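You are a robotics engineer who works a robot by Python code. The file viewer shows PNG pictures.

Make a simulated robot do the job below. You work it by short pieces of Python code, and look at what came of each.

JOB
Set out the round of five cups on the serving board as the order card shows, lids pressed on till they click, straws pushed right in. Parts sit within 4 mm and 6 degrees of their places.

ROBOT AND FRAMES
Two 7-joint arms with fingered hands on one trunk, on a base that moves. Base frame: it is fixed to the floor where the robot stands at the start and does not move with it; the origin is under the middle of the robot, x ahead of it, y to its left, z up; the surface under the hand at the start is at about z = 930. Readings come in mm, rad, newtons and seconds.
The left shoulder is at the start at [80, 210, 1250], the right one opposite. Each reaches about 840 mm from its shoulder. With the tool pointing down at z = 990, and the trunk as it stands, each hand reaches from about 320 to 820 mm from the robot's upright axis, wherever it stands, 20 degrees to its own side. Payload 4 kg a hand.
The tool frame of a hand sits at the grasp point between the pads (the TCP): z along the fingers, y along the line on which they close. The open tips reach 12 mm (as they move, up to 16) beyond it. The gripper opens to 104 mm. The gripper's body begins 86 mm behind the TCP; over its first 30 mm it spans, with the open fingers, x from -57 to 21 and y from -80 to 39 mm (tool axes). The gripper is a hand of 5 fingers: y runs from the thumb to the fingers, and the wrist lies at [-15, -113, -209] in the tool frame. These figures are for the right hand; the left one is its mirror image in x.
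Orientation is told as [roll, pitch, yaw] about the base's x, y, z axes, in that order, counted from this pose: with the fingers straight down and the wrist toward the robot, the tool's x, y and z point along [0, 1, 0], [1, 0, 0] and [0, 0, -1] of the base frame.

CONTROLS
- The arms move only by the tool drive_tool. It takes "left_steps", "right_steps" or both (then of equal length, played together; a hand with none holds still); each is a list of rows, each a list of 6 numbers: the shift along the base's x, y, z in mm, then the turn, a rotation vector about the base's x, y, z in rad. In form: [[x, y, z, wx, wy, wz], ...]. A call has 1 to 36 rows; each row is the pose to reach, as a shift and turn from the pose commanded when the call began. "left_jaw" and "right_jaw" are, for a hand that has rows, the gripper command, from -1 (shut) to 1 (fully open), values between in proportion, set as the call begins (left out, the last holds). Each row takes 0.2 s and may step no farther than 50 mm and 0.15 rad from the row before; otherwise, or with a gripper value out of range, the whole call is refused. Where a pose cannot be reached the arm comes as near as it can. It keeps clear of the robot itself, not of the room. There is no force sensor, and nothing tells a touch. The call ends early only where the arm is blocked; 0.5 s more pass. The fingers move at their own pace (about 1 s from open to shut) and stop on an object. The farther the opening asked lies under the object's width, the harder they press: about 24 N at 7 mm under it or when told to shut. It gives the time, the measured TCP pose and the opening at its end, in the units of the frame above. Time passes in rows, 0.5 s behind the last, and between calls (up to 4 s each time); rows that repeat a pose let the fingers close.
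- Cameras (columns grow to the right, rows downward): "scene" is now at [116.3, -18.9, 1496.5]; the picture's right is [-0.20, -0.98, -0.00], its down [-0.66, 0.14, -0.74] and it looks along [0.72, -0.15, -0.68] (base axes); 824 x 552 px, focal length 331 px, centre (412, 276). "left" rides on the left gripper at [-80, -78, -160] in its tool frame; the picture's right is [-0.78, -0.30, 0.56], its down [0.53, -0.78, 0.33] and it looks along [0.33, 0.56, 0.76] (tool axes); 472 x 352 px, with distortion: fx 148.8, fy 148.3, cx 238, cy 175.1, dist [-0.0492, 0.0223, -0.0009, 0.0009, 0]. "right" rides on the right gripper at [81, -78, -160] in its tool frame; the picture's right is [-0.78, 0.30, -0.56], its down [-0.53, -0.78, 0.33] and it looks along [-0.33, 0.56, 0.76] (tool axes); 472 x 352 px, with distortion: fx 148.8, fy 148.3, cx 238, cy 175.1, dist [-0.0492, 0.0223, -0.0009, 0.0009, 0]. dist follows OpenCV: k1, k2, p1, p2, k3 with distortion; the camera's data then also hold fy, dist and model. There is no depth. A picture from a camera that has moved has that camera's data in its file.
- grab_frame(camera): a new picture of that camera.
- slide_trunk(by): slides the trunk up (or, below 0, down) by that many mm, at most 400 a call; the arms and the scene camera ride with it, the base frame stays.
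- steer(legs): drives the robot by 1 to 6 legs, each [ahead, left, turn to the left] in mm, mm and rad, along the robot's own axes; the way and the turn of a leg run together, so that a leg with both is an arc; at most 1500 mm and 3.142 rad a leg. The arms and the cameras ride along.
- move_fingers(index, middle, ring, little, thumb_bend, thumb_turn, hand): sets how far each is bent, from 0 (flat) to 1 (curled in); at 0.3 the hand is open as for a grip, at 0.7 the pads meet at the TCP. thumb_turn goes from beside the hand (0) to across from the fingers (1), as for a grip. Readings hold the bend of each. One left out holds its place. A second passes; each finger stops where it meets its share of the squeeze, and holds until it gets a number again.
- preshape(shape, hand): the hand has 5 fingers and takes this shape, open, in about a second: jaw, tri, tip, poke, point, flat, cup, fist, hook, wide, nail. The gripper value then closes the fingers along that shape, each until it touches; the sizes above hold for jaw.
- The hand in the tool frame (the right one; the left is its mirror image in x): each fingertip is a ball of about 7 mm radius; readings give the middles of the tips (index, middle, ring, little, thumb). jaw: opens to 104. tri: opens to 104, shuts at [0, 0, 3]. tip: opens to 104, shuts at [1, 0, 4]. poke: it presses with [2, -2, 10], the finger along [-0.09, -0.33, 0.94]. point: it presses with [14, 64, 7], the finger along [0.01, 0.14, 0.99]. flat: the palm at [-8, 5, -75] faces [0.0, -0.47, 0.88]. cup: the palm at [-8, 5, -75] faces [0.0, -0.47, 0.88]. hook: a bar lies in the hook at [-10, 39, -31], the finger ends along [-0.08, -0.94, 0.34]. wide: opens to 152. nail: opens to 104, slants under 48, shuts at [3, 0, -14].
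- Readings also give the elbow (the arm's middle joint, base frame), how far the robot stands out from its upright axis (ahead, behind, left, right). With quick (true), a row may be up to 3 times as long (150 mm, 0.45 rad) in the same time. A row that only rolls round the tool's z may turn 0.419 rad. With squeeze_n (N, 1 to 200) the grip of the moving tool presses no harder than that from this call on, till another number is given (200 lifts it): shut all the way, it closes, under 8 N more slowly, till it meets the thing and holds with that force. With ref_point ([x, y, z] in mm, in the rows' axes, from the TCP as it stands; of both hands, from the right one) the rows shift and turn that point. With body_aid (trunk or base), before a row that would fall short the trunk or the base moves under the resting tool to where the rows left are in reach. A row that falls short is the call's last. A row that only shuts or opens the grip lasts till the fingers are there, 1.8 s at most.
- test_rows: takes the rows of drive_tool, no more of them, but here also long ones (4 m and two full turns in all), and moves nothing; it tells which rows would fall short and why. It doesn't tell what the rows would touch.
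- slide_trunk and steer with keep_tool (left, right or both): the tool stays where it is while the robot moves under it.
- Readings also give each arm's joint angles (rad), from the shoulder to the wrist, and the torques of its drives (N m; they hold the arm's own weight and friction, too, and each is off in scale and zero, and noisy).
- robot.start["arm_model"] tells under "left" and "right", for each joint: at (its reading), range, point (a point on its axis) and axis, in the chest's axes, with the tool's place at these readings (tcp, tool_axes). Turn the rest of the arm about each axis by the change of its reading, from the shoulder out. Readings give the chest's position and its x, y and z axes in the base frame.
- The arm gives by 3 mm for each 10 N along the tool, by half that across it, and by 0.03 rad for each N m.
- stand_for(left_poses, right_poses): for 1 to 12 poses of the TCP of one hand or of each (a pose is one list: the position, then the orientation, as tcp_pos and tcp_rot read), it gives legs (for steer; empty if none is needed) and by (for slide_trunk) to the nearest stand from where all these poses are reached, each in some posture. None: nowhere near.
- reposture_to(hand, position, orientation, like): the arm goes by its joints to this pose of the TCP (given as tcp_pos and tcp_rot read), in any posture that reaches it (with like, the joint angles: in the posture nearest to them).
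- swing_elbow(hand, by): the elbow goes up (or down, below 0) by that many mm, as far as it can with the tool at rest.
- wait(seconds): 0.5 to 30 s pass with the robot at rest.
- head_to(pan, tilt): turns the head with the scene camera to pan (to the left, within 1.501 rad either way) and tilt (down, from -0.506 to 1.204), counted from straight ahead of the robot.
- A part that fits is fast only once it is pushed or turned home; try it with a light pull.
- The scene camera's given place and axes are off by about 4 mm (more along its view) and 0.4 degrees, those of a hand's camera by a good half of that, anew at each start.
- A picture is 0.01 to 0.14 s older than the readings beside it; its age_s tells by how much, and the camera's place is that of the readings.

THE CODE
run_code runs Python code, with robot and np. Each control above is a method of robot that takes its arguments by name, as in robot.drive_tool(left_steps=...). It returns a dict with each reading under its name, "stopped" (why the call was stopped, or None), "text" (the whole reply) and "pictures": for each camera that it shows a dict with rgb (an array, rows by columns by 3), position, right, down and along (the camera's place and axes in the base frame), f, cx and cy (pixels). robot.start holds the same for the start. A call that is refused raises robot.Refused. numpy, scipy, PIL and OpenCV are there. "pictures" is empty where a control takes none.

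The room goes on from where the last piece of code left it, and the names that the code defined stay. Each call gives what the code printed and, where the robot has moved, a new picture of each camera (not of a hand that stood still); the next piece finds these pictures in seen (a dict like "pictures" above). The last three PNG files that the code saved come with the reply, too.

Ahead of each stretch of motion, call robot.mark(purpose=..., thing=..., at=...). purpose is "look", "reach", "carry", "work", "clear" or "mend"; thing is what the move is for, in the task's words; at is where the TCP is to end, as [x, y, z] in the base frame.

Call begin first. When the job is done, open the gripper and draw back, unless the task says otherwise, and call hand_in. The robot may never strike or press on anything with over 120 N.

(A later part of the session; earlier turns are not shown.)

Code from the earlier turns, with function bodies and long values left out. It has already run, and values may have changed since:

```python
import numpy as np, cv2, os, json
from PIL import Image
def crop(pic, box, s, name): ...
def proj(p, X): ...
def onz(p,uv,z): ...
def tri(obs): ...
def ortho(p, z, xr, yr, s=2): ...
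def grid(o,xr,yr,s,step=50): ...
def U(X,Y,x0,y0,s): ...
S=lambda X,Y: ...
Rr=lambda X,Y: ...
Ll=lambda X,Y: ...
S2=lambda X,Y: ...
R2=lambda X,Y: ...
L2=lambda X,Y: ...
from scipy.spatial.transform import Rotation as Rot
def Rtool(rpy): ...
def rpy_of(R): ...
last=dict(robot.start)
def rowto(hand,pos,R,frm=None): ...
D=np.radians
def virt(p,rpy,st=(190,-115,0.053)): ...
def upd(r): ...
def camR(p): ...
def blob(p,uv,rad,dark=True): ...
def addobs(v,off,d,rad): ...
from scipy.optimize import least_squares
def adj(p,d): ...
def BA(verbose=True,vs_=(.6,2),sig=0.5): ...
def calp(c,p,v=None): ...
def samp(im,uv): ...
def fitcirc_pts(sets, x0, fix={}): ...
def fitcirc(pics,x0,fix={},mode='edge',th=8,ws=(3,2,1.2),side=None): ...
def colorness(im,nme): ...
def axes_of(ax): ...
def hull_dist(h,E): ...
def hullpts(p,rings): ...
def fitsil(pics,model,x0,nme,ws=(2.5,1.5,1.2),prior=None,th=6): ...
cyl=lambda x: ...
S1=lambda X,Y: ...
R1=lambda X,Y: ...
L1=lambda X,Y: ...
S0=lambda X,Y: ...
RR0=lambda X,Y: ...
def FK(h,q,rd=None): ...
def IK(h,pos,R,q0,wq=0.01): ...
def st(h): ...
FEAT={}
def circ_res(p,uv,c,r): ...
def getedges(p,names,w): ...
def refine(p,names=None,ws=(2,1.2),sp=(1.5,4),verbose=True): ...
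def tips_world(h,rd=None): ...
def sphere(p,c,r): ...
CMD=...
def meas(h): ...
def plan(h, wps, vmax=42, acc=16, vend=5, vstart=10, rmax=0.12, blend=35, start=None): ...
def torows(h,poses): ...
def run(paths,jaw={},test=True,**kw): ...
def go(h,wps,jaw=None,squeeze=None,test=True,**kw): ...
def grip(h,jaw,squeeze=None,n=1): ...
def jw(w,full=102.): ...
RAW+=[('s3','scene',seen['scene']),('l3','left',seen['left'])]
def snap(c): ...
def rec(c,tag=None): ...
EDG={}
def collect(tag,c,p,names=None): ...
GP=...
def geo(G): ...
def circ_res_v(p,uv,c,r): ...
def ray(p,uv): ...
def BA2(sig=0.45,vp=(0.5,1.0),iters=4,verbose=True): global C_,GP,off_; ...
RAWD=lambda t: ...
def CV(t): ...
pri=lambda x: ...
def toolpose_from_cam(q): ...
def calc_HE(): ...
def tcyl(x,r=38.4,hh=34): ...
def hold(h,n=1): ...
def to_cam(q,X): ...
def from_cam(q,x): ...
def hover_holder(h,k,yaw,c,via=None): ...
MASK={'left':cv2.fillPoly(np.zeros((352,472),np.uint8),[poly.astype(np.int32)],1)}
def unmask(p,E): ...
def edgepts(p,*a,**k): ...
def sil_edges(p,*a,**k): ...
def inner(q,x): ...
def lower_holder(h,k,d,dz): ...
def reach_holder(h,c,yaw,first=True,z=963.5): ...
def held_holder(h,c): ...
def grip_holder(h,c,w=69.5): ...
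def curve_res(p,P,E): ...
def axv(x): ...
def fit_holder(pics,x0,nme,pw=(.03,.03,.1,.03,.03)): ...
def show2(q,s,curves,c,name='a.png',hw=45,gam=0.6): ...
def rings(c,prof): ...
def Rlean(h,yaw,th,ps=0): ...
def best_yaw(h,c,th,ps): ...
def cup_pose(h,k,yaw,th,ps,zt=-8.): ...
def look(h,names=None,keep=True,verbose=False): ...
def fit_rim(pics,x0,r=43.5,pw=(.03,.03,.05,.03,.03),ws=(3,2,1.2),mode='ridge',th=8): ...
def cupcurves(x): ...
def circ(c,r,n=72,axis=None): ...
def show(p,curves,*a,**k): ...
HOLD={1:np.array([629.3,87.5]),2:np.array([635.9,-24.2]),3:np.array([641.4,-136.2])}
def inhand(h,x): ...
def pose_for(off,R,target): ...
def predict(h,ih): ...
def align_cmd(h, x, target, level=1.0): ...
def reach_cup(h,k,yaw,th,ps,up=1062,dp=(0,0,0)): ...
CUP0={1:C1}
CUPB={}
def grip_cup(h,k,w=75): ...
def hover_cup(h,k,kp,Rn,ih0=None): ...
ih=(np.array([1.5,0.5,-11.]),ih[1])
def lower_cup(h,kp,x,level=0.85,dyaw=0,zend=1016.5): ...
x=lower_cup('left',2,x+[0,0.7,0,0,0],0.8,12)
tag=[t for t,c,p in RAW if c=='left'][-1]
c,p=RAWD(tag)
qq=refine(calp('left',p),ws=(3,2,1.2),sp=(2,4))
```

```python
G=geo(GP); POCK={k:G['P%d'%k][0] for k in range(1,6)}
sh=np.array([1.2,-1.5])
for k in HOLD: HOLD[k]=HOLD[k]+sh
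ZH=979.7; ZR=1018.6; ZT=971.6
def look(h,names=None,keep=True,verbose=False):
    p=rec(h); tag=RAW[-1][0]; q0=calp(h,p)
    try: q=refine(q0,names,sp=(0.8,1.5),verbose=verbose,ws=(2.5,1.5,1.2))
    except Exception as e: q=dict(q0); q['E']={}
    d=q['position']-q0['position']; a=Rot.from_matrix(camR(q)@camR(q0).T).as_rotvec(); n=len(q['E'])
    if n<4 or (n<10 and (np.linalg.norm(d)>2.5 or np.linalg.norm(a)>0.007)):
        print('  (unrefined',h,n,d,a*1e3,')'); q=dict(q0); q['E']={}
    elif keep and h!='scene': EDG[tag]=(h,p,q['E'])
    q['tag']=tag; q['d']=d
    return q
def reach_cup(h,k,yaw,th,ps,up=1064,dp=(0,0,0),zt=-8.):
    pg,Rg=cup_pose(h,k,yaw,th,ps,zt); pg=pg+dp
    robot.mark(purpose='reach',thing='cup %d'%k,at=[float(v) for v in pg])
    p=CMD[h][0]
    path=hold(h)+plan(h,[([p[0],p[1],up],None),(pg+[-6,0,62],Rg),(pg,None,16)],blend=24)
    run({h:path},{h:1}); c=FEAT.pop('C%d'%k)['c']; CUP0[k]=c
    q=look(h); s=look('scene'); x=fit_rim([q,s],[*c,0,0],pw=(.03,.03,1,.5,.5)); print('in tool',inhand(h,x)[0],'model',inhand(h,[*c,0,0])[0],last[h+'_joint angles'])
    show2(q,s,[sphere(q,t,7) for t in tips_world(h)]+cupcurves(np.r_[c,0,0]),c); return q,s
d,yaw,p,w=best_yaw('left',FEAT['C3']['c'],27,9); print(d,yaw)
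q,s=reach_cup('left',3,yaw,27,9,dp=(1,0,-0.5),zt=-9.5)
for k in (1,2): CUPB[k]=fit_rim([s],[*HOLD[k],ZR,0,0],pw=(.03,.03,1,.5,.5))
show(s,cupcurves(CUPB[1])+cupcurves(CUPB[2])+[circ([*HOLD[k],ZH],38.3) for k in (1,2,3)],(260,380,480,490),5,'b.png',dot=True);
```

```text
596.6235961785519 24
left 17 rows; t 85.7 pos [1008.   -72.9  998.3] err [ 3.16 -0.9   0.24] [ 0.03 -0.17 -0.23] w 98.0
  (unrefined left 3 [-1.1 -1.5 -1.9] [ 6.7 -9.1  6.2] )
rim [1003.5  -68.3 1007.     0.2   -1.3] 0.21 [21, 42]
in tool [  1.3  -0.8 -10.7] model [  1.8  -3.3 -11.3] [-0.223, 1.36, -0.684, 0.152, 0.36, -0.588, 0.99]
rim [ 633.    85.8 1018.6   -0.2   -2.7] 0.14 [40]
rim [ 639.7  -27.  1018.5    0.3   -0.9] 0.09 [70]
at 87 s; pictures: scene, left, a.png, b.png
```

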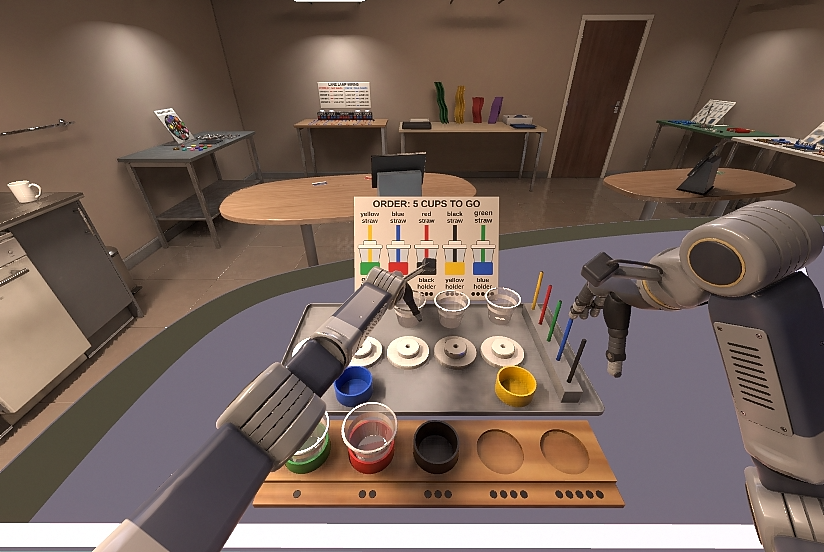

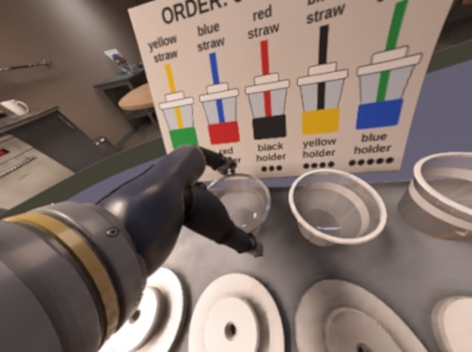

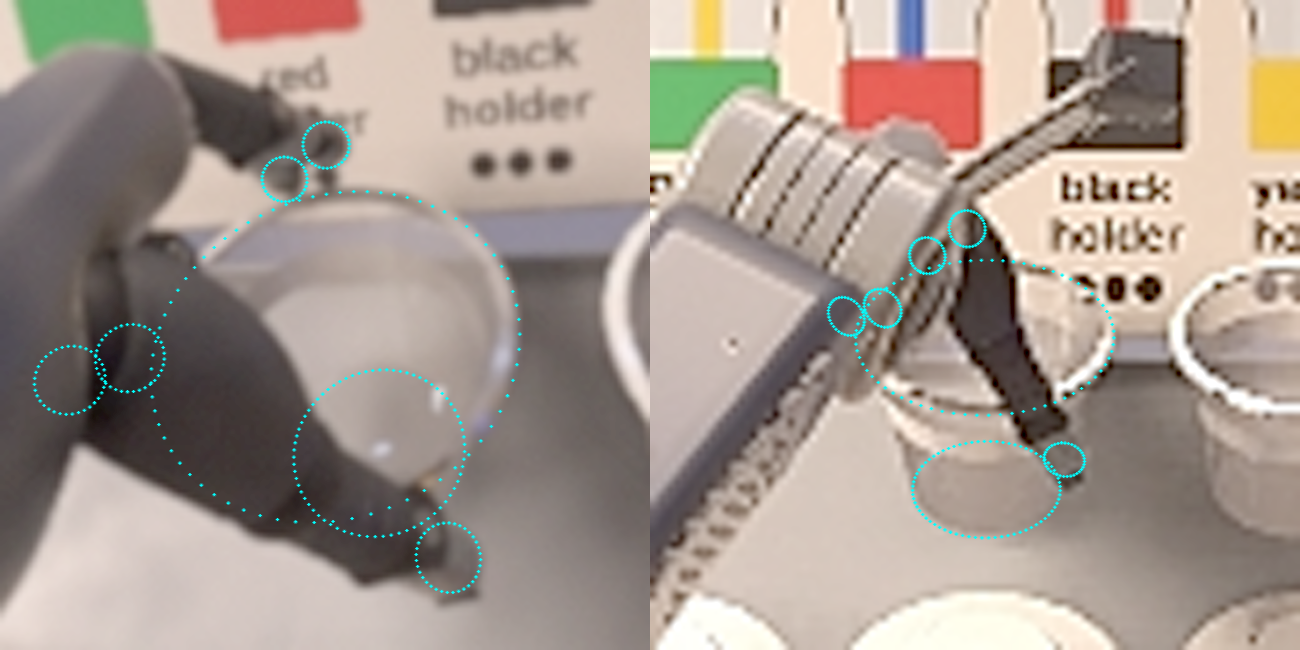

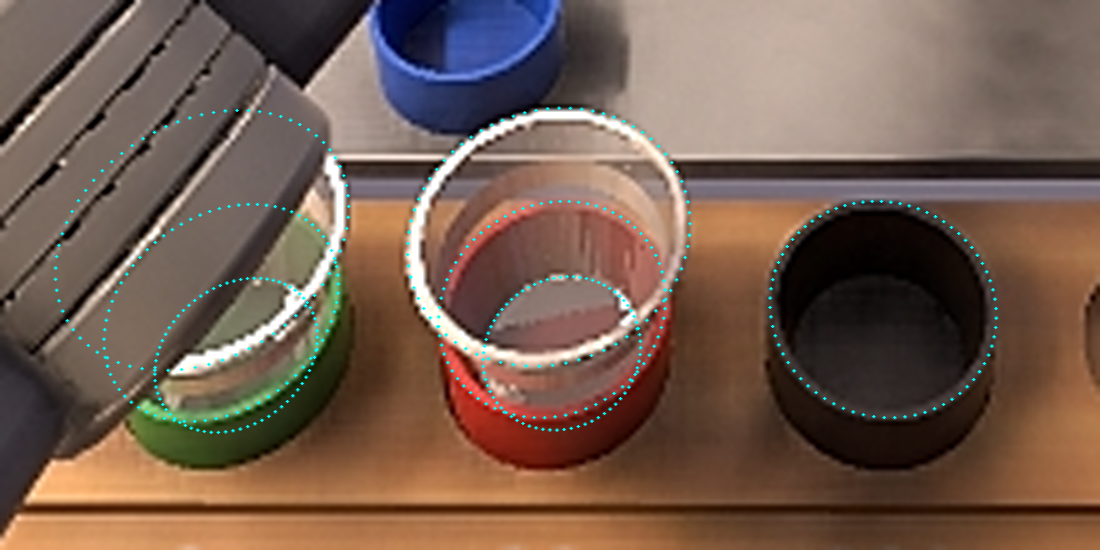

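```python
def hover_cup(h,k,kp,Rn,ih0=None):
    ih0=ih0 or ih
    t=pose_for(ih0[0],Rn,[*HOLD[kp],1063]); p=CMD[h][0]
    robot.mark(purpose='carry',thing='cup %d'%k,at=[float(v) for v in t-[0,0,44]])
    go(h,[(p+[-6,0,45],None,22),(p+[-45,0,96],None),(t+[25,0,32],Rn),(t,None,12)],vmax=38,acc=10,blend=25); st(h)
    q=look(h); s=look('scene'); x0=predict(h,ih0); print('pred',x0)
    x=fit_rim([q,s],x0,pw=(.05,.05,.1,.03,.03),ws=(4,3,2,1.2)); print('bottom',x[:3]-71.5*axv(x),'holder',HOLD[kp])
    show2(q,s,cupcurves(x)+[(circ([*HOLD[kp],ZH],35.5),(255,255,0))],x[:3]-[0,0,30],hw=60); return x
def lower_cup(h,kp,x,level=0.85,dyaw=0,zend=1017):
    t1,R1_=align_cmd(h,x,[*HOLD[kp],1056],level)
    Rz=Rot.from_euler('z',D(dyaw)).as_matrix(); c=np.array([*HOLD[kp],1056]); t1=c+Rz@(t1-c); R1_=Rz@R1_
    go(h,[(t1,R1_),(t1+[0,0,zend-1056],None,12)],vmax=30,blend=5); st(h)
    q=look(h); s=look('scene')
    x=fit_rim([q,s],[*HOLD[kp],ZR,0,0],pw=(.05,.05,.1,.03,.03)); print('bottom',x[:3]-71.5*axv(x),HOLD[kp])
    show2(q,s,cupcurves(x)+[(circ([*HOLD[kp],ZH],38.3),(255,255,0))],x[:3]-[0,0,30],hw=60); return x
CUP0[3]=CUP0[3]+[2.5,0,0]
grip_cup('left',3,76)
Rg=CMD['left'][1]; ih3=(np.array([1.5,0.5,-11.5]),Rg.T@np.array([0.02,-0.02,1]))
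x=hover_cup('left',3,3,Rlean('left',20,28,10),ih3)
```

```text
left 1 rows; t 89.9 pos [1007.9  -72.5  998.2] err [ 3.06 -0.5   0.14] [ 0.03 -0.17 -0.23] w 86.2
left t 89.9 pos [1007.9, -72.5, 998.2] rot [-27.04  -9.17  23.78] w 86.2 elbow [546.4, 65.4, 1170.6] chest z 1248.9
   tips [[-9.3, 50.7, 4.1], [9.0, 48.3, 4.0], [24.8, -7.1, -58.0], [35.8, -8.4, -65.4], [-0.2, -47.4, 4.1]] bend [0.37, 0.39, 0.97, 0.98, 0.37, 0.98]
   q [-0.223, 1.36, -0.686, 0.152, 0.36, -0.59, 0.991] tau [-1.28, 15.41, 1.66, 3.68, -0.25, 0.64, 0.05]
  (unrefined left 3 [-1.3 -1.4 -1.9] [ 7.3 -9.7  6.5] )
rim [1000.1  -67.6 1012.3   -2.7    3.3] 0.22 [18, 49]
left 17 rows; t 93.7 pos [ 644.7 -144.4 1054.5] err [-1.28 -0.77  0.89] [-0.13 -0.2   0.02] w 85.2
left t 93.7 pos [644.7, -144.4, 1054.5] rot [-28.19 -10.14  20.05] w 85.2 elbow [440.7, 141.7, 1015.9] chest z 1249.9
   tips [[-8.3, 48.1, 5.7], [9.4, 45.7, 4.0], [24.8, -3.6, -65.9], [36.1, -4.9, -70.3], [-0.5, -48.4, 4.4]] bend [0.38, 0.4, 1.0, 1.0, 0.37, 0.99]
   q [0.086, 0.717, -1.087, 2.021, -0.082, -1.731, 1.492] tau [-1.23, 7.01, 4.97, 2.33, -0.76, 0.46, 0.13]
pred [ 641.3 -138.5 1063.9   -0.7   -0.9]
rim [ 643.7 -137.  1061.9   -4.7   -0.7] 0.12 [20, 26]
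bottom [ 647.1 -136.5  990.5] holder [ 642.6 -137.7]
at 94 s; pictures: scene, left, b.png, a.png
```

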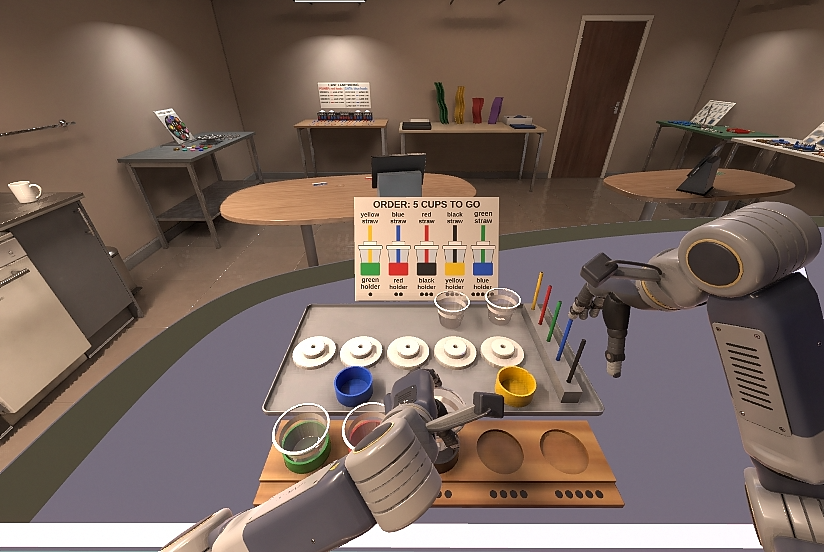

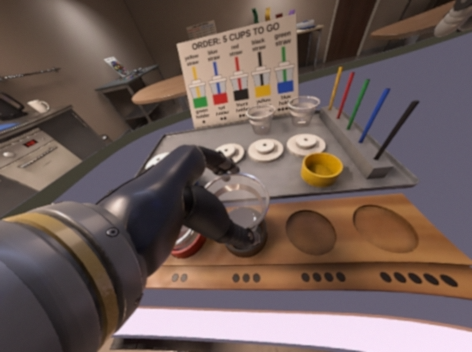

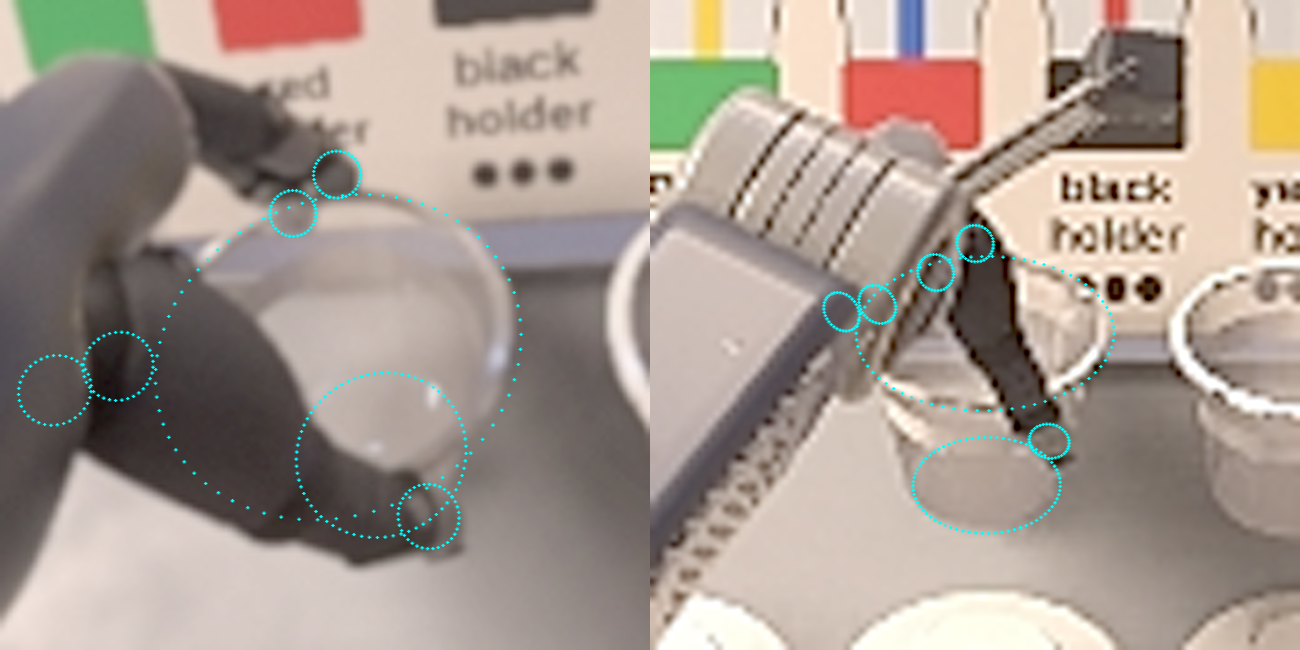

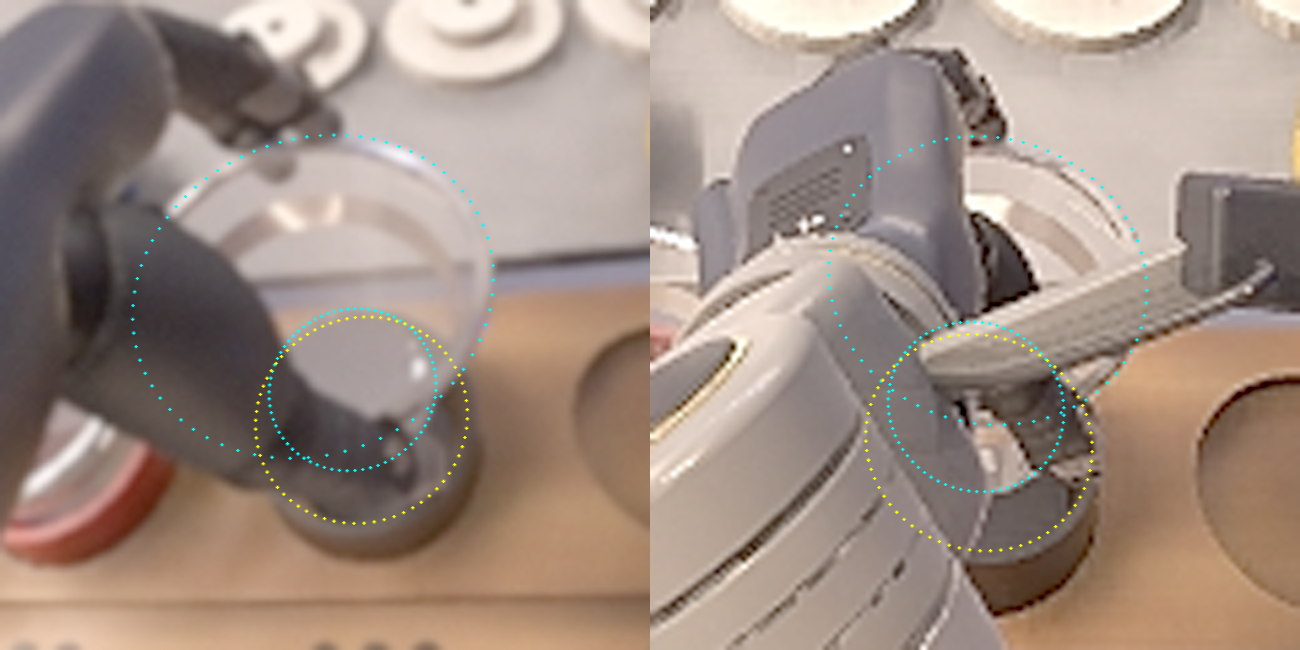

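```python
x=lower_cup('left',3,x+[0.3,0,0,0,0],0.7,5)
```

```text
left 5 rows; t 95.0 pos [ 644.4 -142.4 1009.2] err [-0.47  1.77  0.52] [ 0.22 -0.28  0.05] w 85.4
left t 95.0 pos [644.4, -142.4, 1009.2] rot [-27.56  -8.48  24.98] w 85.4 elbow [420.4, 141.0, 1000.9] chest z 1249.5
   tips [[-7.9, 49.6, 5.7], [9.4, 45.7, 4.0], [24.8, -3.6, -65.9], [36.1, -4.9, -70.3], [-1.0, -48.1, 3.7]] bend [0.38, 0.4, 1.0, 1.0, 0.37, 0.98]
   q [0.101, 0.62, -1.162, 1.953, -0.194, -1.688, 1.585] tau [-0.93, 4.82, 3.64, 1.97, -0.36, 0.09, -0.03]
rim [ 641.6 -136.8 1019.5    0.9    1.2] 0.1 [29, 35]
bottom [ 640.9 -137.6  948. ] [ 642.6 -137.7]
at 95 s; pictures: scene, left, a.png
```

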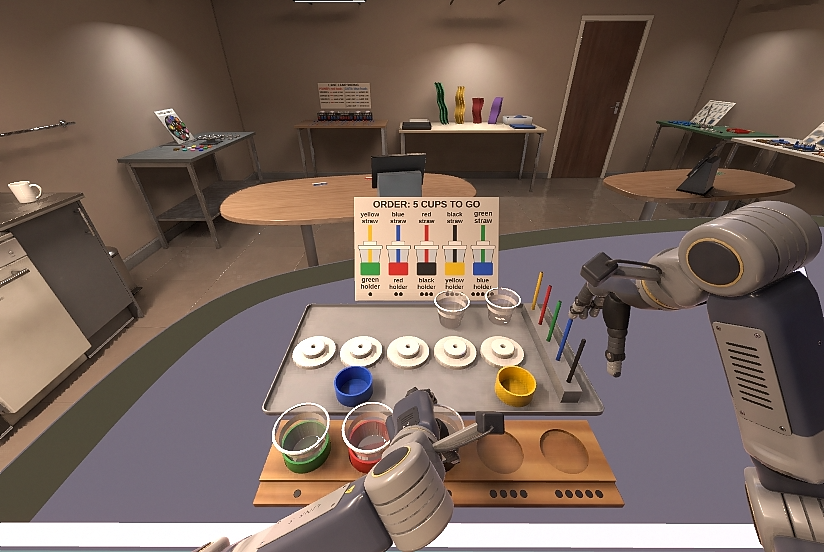

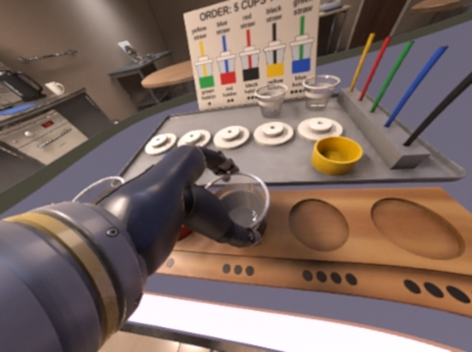

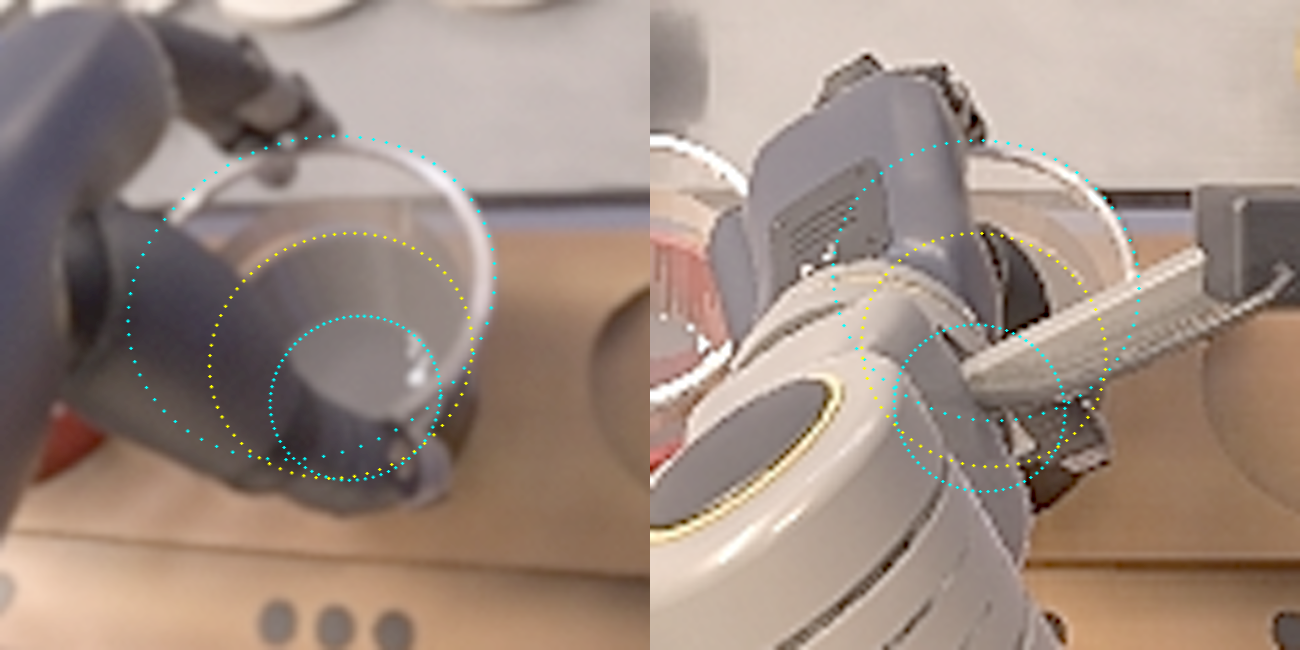

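```python
def reach_lid_hover(h,k,yaw,up=1062,jaw=1):
    c=FEAT['L%d'%k]['c']; Rn=Rtool([0,0,D(yaw)]); p=CMD[h][0]
    robot.mark(purpose='reach',thing='lid %d'%k,at=[float(c[0]),float(c[1]),958.5])
    path=hold(h)+plan(h,[([p[0],p[1],up],None),([c[0]-10,c[1],1040],Rn),([c[0],c[1],985],None,25)],blend=25)
    run({h:path},{h:jaw})
    q=look(h); s=look('scene'); print('tcp by cam',toolpose_from_cam(q)[0],'lid',c,len(q['E'])); return q,s
q,s=reach_lid_hover('left',3,-15)
CUPB[3]=fit_rim([s],[*HOLD[3],ZR,0,0],pw=(.03,.03,1,.5,.5))
pics=[q]+[CV(t) for t in('l22','l24','l54','l56','l40','l42','l48','l32')]
def lidrings(c,zk=13.2,rk=25.5): return [circ(c,49.6),circ(c-[0,0,10],49.6),circ(c+[0,0,zk],rk),circ(c,rk)]
show(q,lidrings(FEAT['L4']['c'])+lidrings(FEAT['L3']['c']),(180,80,380,260),6,'a.png',dot=True)
qq=CV('l22'); show(qq,lidrings(FEAT['L2']['c'])+lidrings(FEAT['L3']['c']),(240,0,440,150),6,'b.png',dot=True);
```

```text
left 13 rows; t 99.5 pos [884.3 -72.5 983.1] err [-0.24  2.06 -1.9 ] [-0.03  0.13  0.1 ] w 101.6
tcp by cam [883.9 -73.5 983.7] lid [884.5 -74.6 945.8] 7
rim [ 643.1 -137.  1018.6    0.6   -0.8] 0.08 [71]
at 99 s; pictures: scene, left, a.png, b.png
```

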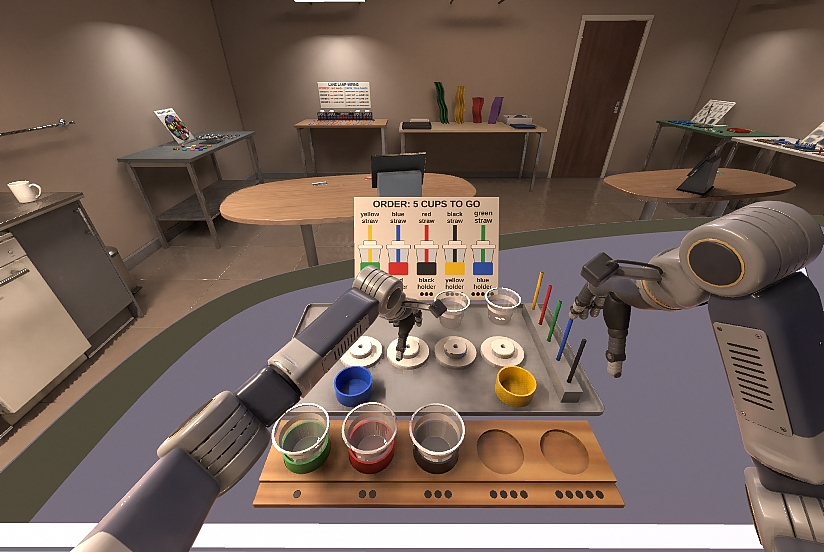

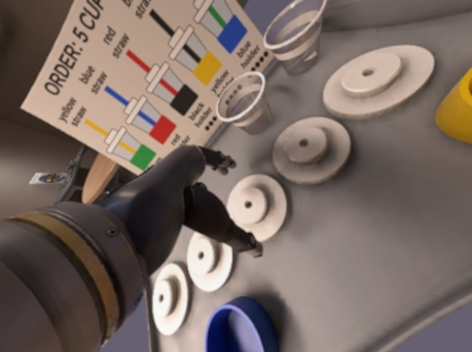

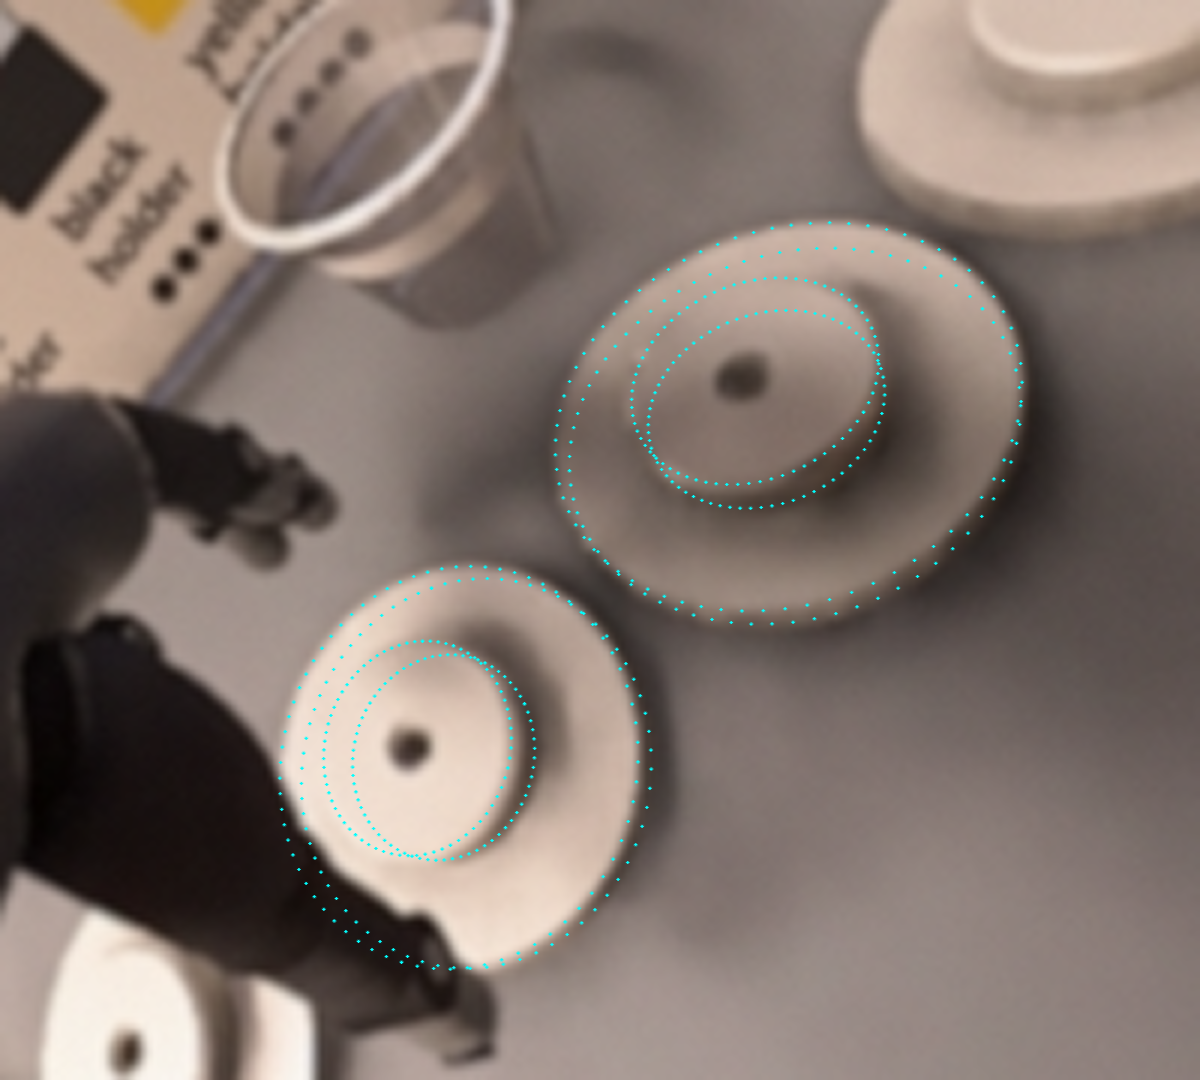

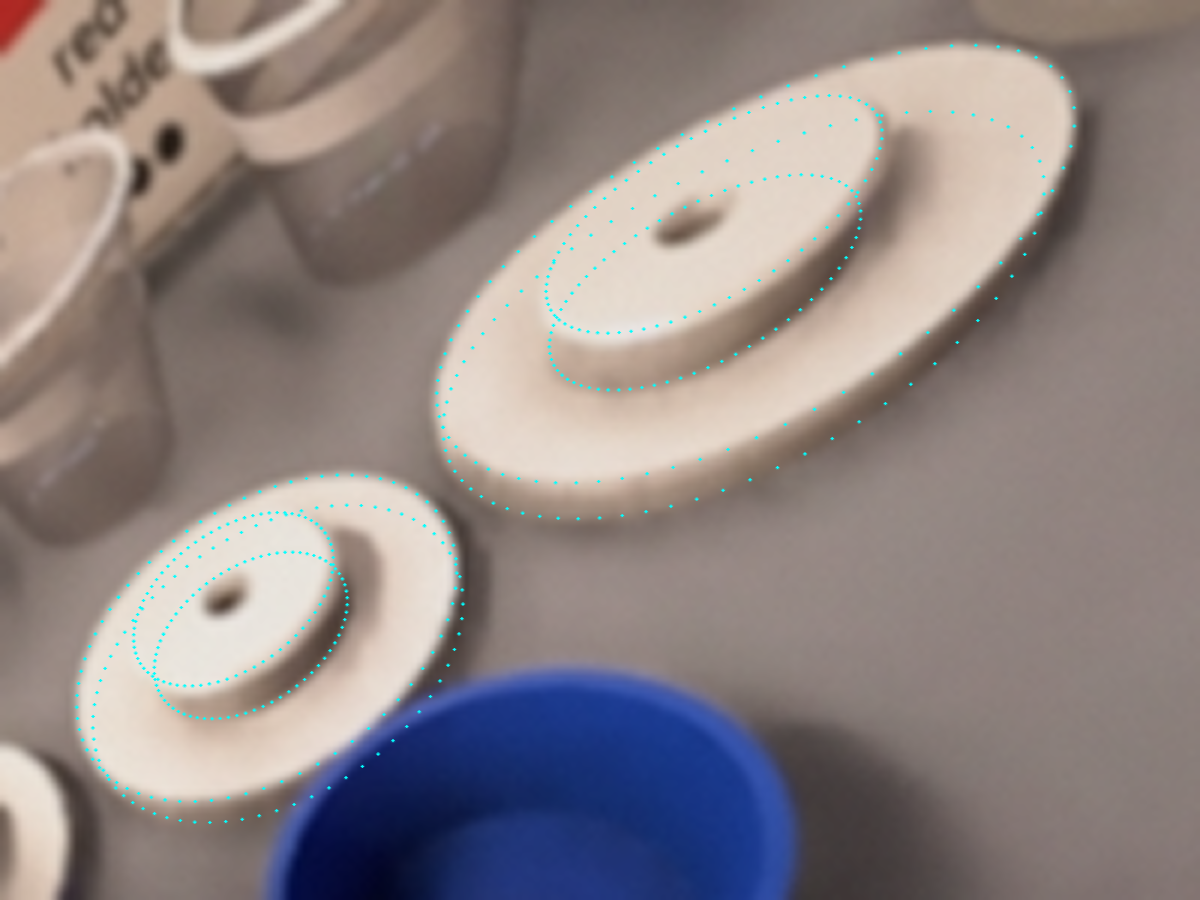

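```python
L3=FEAT.pop('L3')['c']
go('left',[([L3[0],L3[1]-0.5,958.5],None)],jaw=jw(63),vmax=7,vstart=3,acc=3); st('left')
q=look('left'); s=look('scene'); print(toolpose_from_cam(q)[0]); T=tips_world('left'); print(T)
def lidrings(c,zk=11.5,rk=26,axis=(0,0,1)):
    a=np.array(axis,float); return [circ(c,49.6,axis=a),circ(c-10*a,49.6,axis=a),circ(c+zk*a,rk,axis=a),circ(c+zk*a,5,20,axis=a)]
a=show(q,[],(195,140,290,245),7,None); b=show(s,[],(380,320,440,380),12.25,None)
Image.fromarray(np.hstack([a,b[:735]])).save('b.png')
show2(q,s,[sphere(q,t,7) for t in T[[0,1,4]]]+lidrings(L3),L3,hw=35)
```

```text
left 5 rows; t 101.1 pos [885.2 -74.  958.3] err [ 0.66  1.06 -0.2 ] [-0.03  0.13  0.1 ] w 64.2
left t 101.1 pos [885.2, -74.0, 958.3] rot [ -0.06   0.11 -14.9 ] w 64.2 elbow [527.9, 130.0, 1121.8] chest z 1248.4
   tips [[-7.8, 39.2, 4.0], [9.0, 39.3, 3.9], [24.7, -6.8, -55.1], [37.5, -8.8, -60.5], [0.2, -40.1, 3.1]] bend [0.46, 0.46, 0.95, 0.96, 0.45, 0.99]
   q [0.012, 1.169, -0.911, 0.775, 0.637, -1.065, 0.307] tau [-1.29, 13.6, 5.05, 3.07, -0.21, 0.48, 0.09]
[884.8 -74.2 958.3]
[[ 921.1  -91.6  954.2]
 [ 925.5  -75.4  954.3]
 [ 885.1  -48.4 1013.4]
 [ 886.5  -35.5 1018.8]
 [ 846.5  -63.5  955.3]]
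at 101 s; pictures: scene, left, b.png, a.png
```

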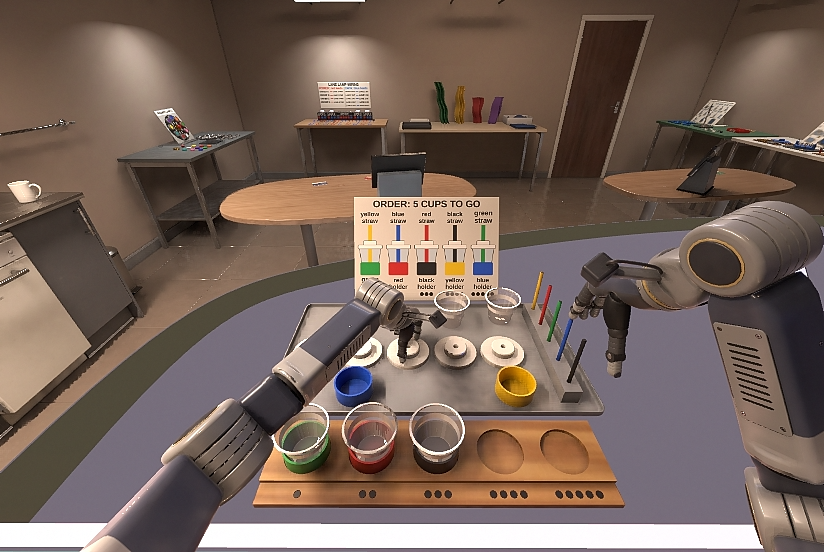

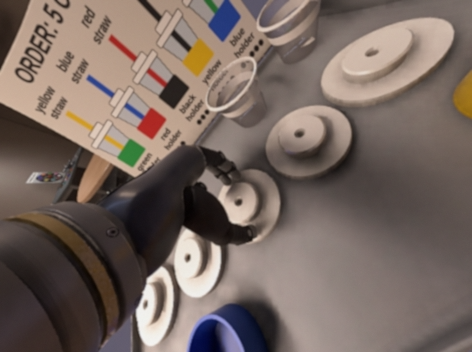

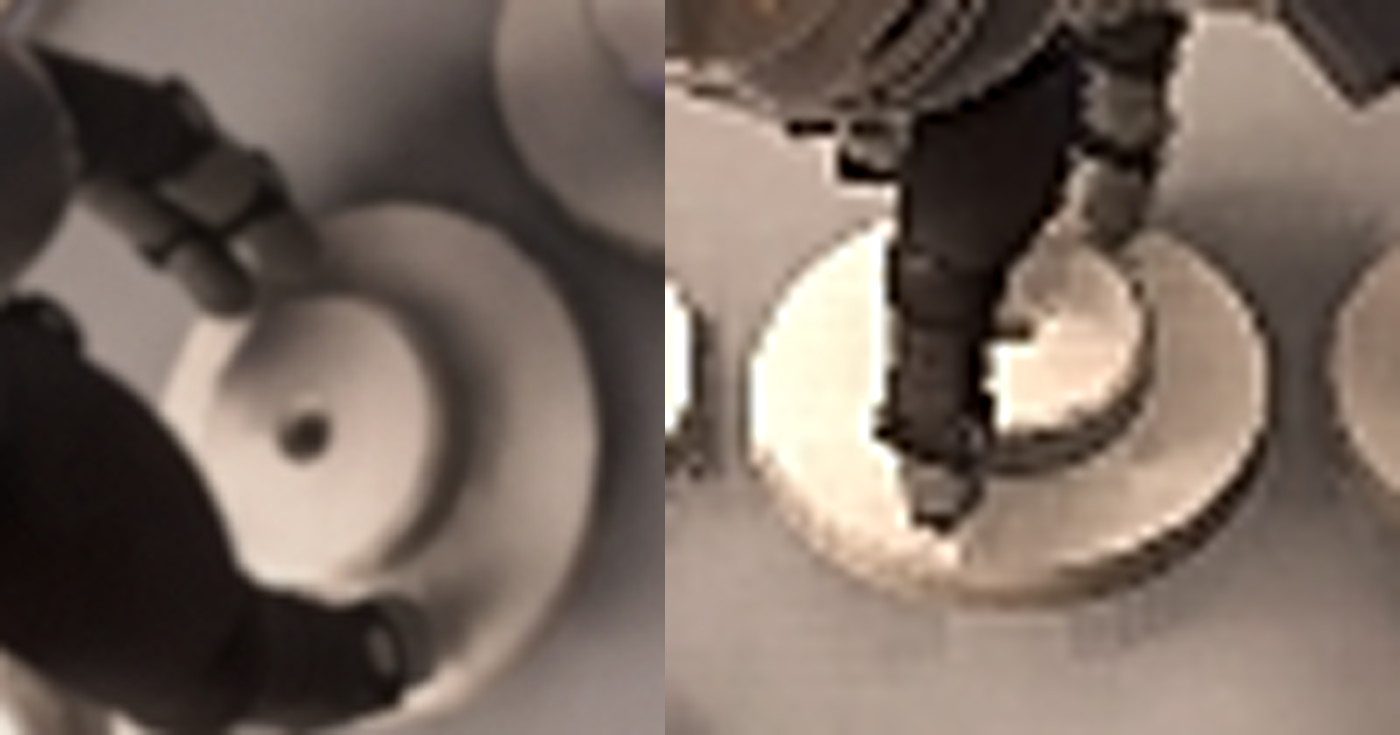

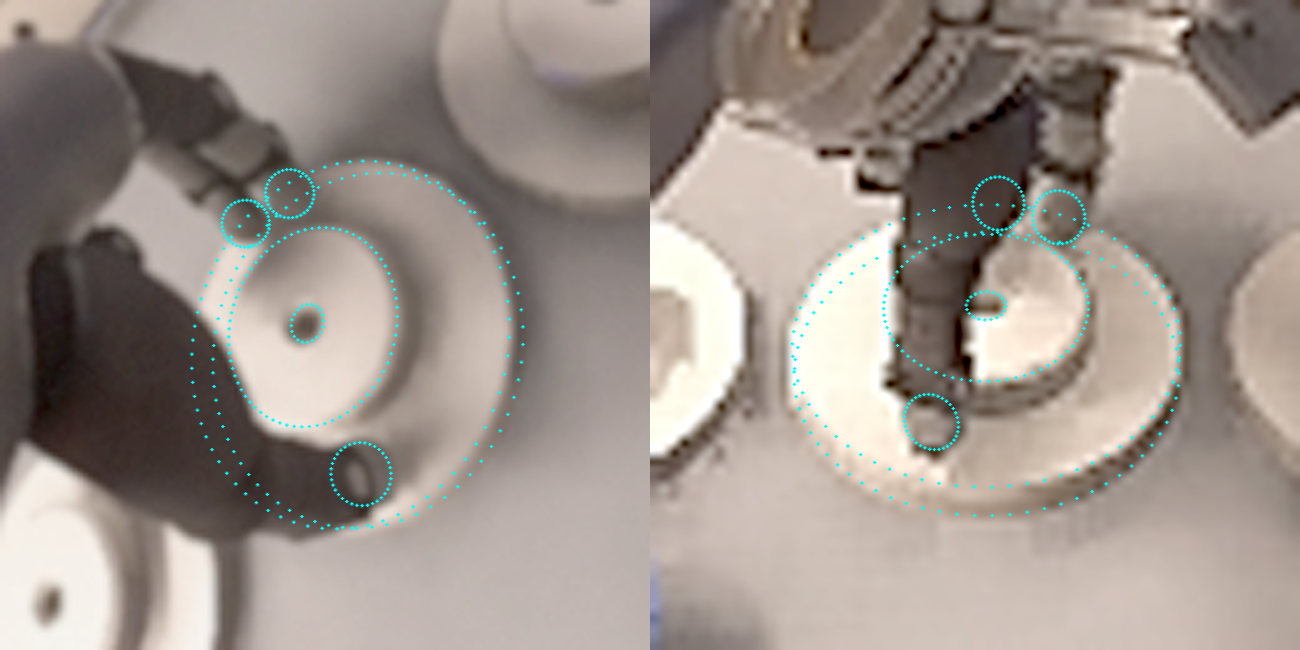

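```python
def hole_uv(p,c):
    u=proj(p,c)[0]; d=np.linalg.norm(c-p['position']); r=np.abs(proj(p,circ(c,5,12))-u).max()
    return blob(p,u,r+1.5)
run({'left':[(CMD['left'][0]+[0,0,-0.8],CMD['left'][1])]*2},{'left':jw(44)},squeeze_n=14); st('left')
q=look('left'); s=look('scene'); T=tips_world('left')
print(onz(q,hole_uv(q,L3+[0,0,11.5]),L3[2]+11.5),L3)
show2(q,s,[sphere(q,t,7) for t in T[[0,1,4]]]+lidrings(L3),L3,hw=35)
```

```text
left 2 rows; t 102.8 pos [883.8 -75.4 958.8] err [-0.74 -0.34  1.1 ] [-0.03  0.13  0.1 ] w 46.1
left t 102.8 pos [883.8, -75.4, 958.8] rot [ -0.06   0.11 -14.9 ] w 46.1 elbow [528.1, 133.2, 1119.9] chest z 1248.4
   tips [[-9.3, 28.6, 4.3], [9.4, 28.5, 4.1], [25.0, -6.7, -62.9], [36.1, -8.2, -68.2], [0.3, -33.3, 2.9]] bend [0.53, 0.53, 1.0, 1.0, 0.52, 1.0]
   q [0.014, 1.169, -0.913, 0.78, 0.635, -1.066, 0.309] tau [-1.45, 13.64, 5.27, 2.99, -0.17, 0.48, 0.1]
[[883.4 -73.  957.3]] [884.5 -74.6 945.8]
at 103 s; pictures: scene, left, a.png
```

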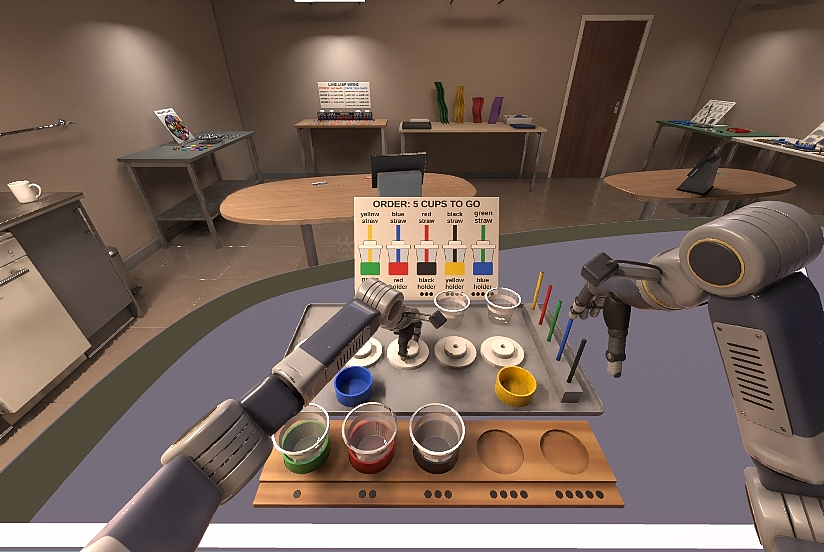

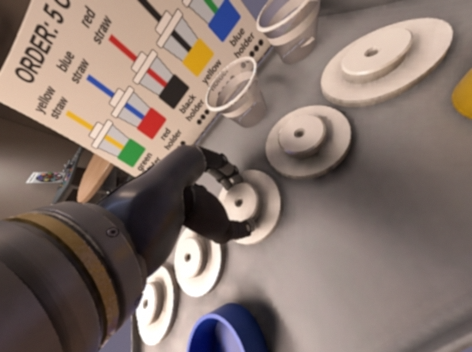

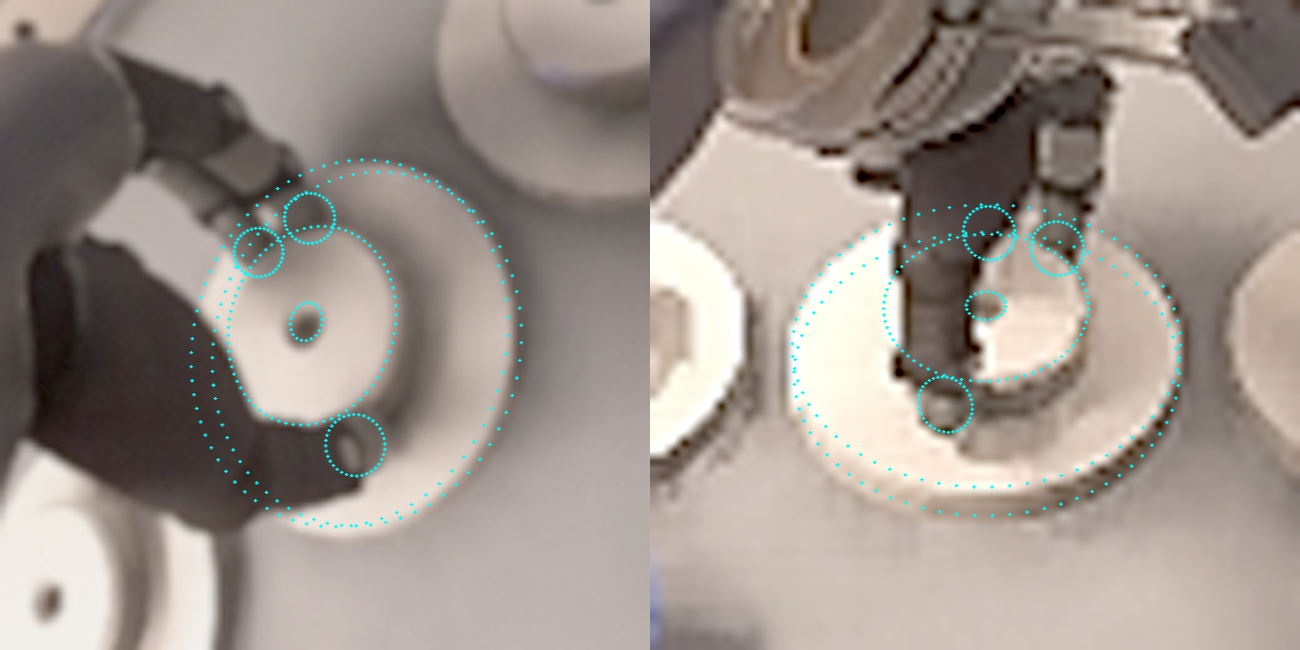

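```python
def fit_lid(pics,x0,pw=(.03,.03,.05,.03,.03),ws=(3,2,1.2),hole=True,verbose=True):
    # x: centre of the disc's top face, tilt in %
    x0=np.array(x0,float); x=x0.copy()
    for w in ws:
        Ei=[]; Hs=[]
        for p in pics:
            a=axv(x); P=circ(x[:3],49.6,96,axis=a); d=p['position']-x[:3]; dh=d-a*(d@a)
            vis=((p['position']-P)*(P-x[:3])).sum(1)/np.linalg.norm(p['position']-P,axis=1)/49.6
            Ei.append(edgepts(p,P,w,'bright_in',12,vis<0.0)); 
            En=edgepts(p,P,min(w,1.2),'bright_in',12,vis>0.25) if w<2 else np.zeros((0,2))
            Ei[-1]=np.vstack([Ei[-1],En])
            hc=x[:3]+ZK*a
            Hs.append(hole_uv(p,hc) if (hole is True and p['cam']!='scene') or hole=='all' else None)
        def f(x):
            a=axv(x); c=circ(x[:3],49.6,96,axis=a)
            return np.concatenate([curve_res(p,c,E) for p,E in zip(pics,Ei) if len(E)]+[np.tile(proj(p,x[:3]+ZH_*a)[0]-u,4) for p,u in zip(pics,Hs) if u is not None]+[(x-x0)*pw])
        s_=least_squares(f,x,loss='cauchy',f_scale=0.3); x=s_.x
    if verbose: print('lid',x,round(np.median(np.abs(s_.fun)),2),[len(E) for E in Ei],[np.round(proj(p,x[:3]+ZH_*axv(x))[0]-u,1) for p,u in zip(pics,Hs) if u is not None])
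    return x
ZK=11.5
# apparent height of the hole's dark spot, from lids lying on the tray
zs=[]
for t in ('l22','l24','l32','l54','l40','l2','l16',RAW[-2][0]):
    p=CV(t)
    if t not in EDG: continue
    for k in (1,2,4,5):
        c=G['L%d'%k][0]; u=proj(p,c+[0,0,ZK])[0]; d=c-p['position']
        if d@p['along']/np.linalg.norm(d)>0.6 and 8<u[0]<464 and 8<u[1]<344 and not MASK['left'][int(u[1]),int(u[0])]:
            uu=hole_uv(p,c+[0,0,ZK]); r=least_squares(lambda z:proj(p,c+[0,0,z[0]])[0]-uu,[ZK]); zs.append((t,k,round(r.x[0],1),np.round(r.fun,1).tolist(),round(np.degrees(np.arccos(-d[2]/np.linalg.norm(d))))))
print(zs); ZH_=float(np.median([z[2] for z in zs])); print(ZH_)
x=fit_lid([q,s],[*L3,0,0])
robot.mark(purpose='carry',thing='lid 3',at=[644,-137,1040])
run({'left':hold('left')+plan('left',[(CMD['left'][0]+[-3,0,28],None)],vmax=12,vstart=4)},{'left':jw(40)}); st('left')
q=look('left'); s=look('scene'); T=tips_world('left')
x=fit_lid([q,s],x+[-3,0,27,0,0]); ihl=inhand('left',x); print(ihl)
show2(q,s,[sphere(q,t,7) for t in T[[0,1,4]]]+lidrings(x[:3],axis=axv(x)),x[:3],hw=35)
```

```text
[('l22', 1, np.float64(12.6), [0.2, -0.3], 49), ('l22', 2, np.float64(12.6), [0.6, -0.3], 48), ('l24', 1, np.float64(12.5), [0.2, -0.3], 49), ('l24', 2, np.float64(12.6), [0.7, -0.3], 48), ('l32', 5, np.float64(12.9), [0.5, -0.4], 52), ('l2', 4, np.float64(13.0), [0.4, -0.3], 39), ('l2', 5, np.float64(12.7), [0.9, -0.1], 45), ('l16', 4, np.float64(12.9), [0.4, -0.3], 47), ('l16', 5, np.float64(12.5), [1.0, -0.3], 51), ('l74', 2, np.float64(13.0), [0.0, 0.1], 49), ('l74', 4, np.float64(12.7), [1.2, -0.5], 34), ('l74', 5, np.float64(11.2), [2.1, 0.4], 49)]
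12.649999999999999
lid [882.7 -74.2 945.7  -0.6   0.5] 0.12 [39, 70] [array([ 0.4, -0.2])]
left 4 rows; t 104.1 pos [881.  -74.8 986. ] err [-0.54  0.26  0.3 ] [-0.03  0.13  0.1 ] w 44.2
left t 104.1 pos [881.0, -74.8, 986.0] rot [ -0.06   0.11 -14.9 ] w 44.2 elbow [529.5, 135.4, 1130.4] chest z 1248.4
   tips [[-9.3, 28.6, 4.3], [9.4, 28.5, 4.1], [25.8, -4.9, -64.8], [36.8, -5.2, -70.1], [-0.7, -32.3, 3.0]] bend [0.53, 0.53, 1.0, 1.0, 0.53, 1.0]
   q [0.021, 1.201, -0.897, 0.826, 0.641, -1.134, 0.319] tau [-1.9, 13.43, 5.3, 2.7, -0.19, 0.53, 0.08]
lid [879.2 -75.5 973.9   0.1   1.9] 0.09 [34, 53] [array([ 0.3, -0.3])]
(array([-1.1, -1.5, 12.1]), array([ 0., -0., -1.]))
at 104 s; pictures: scene, left, a.png
```

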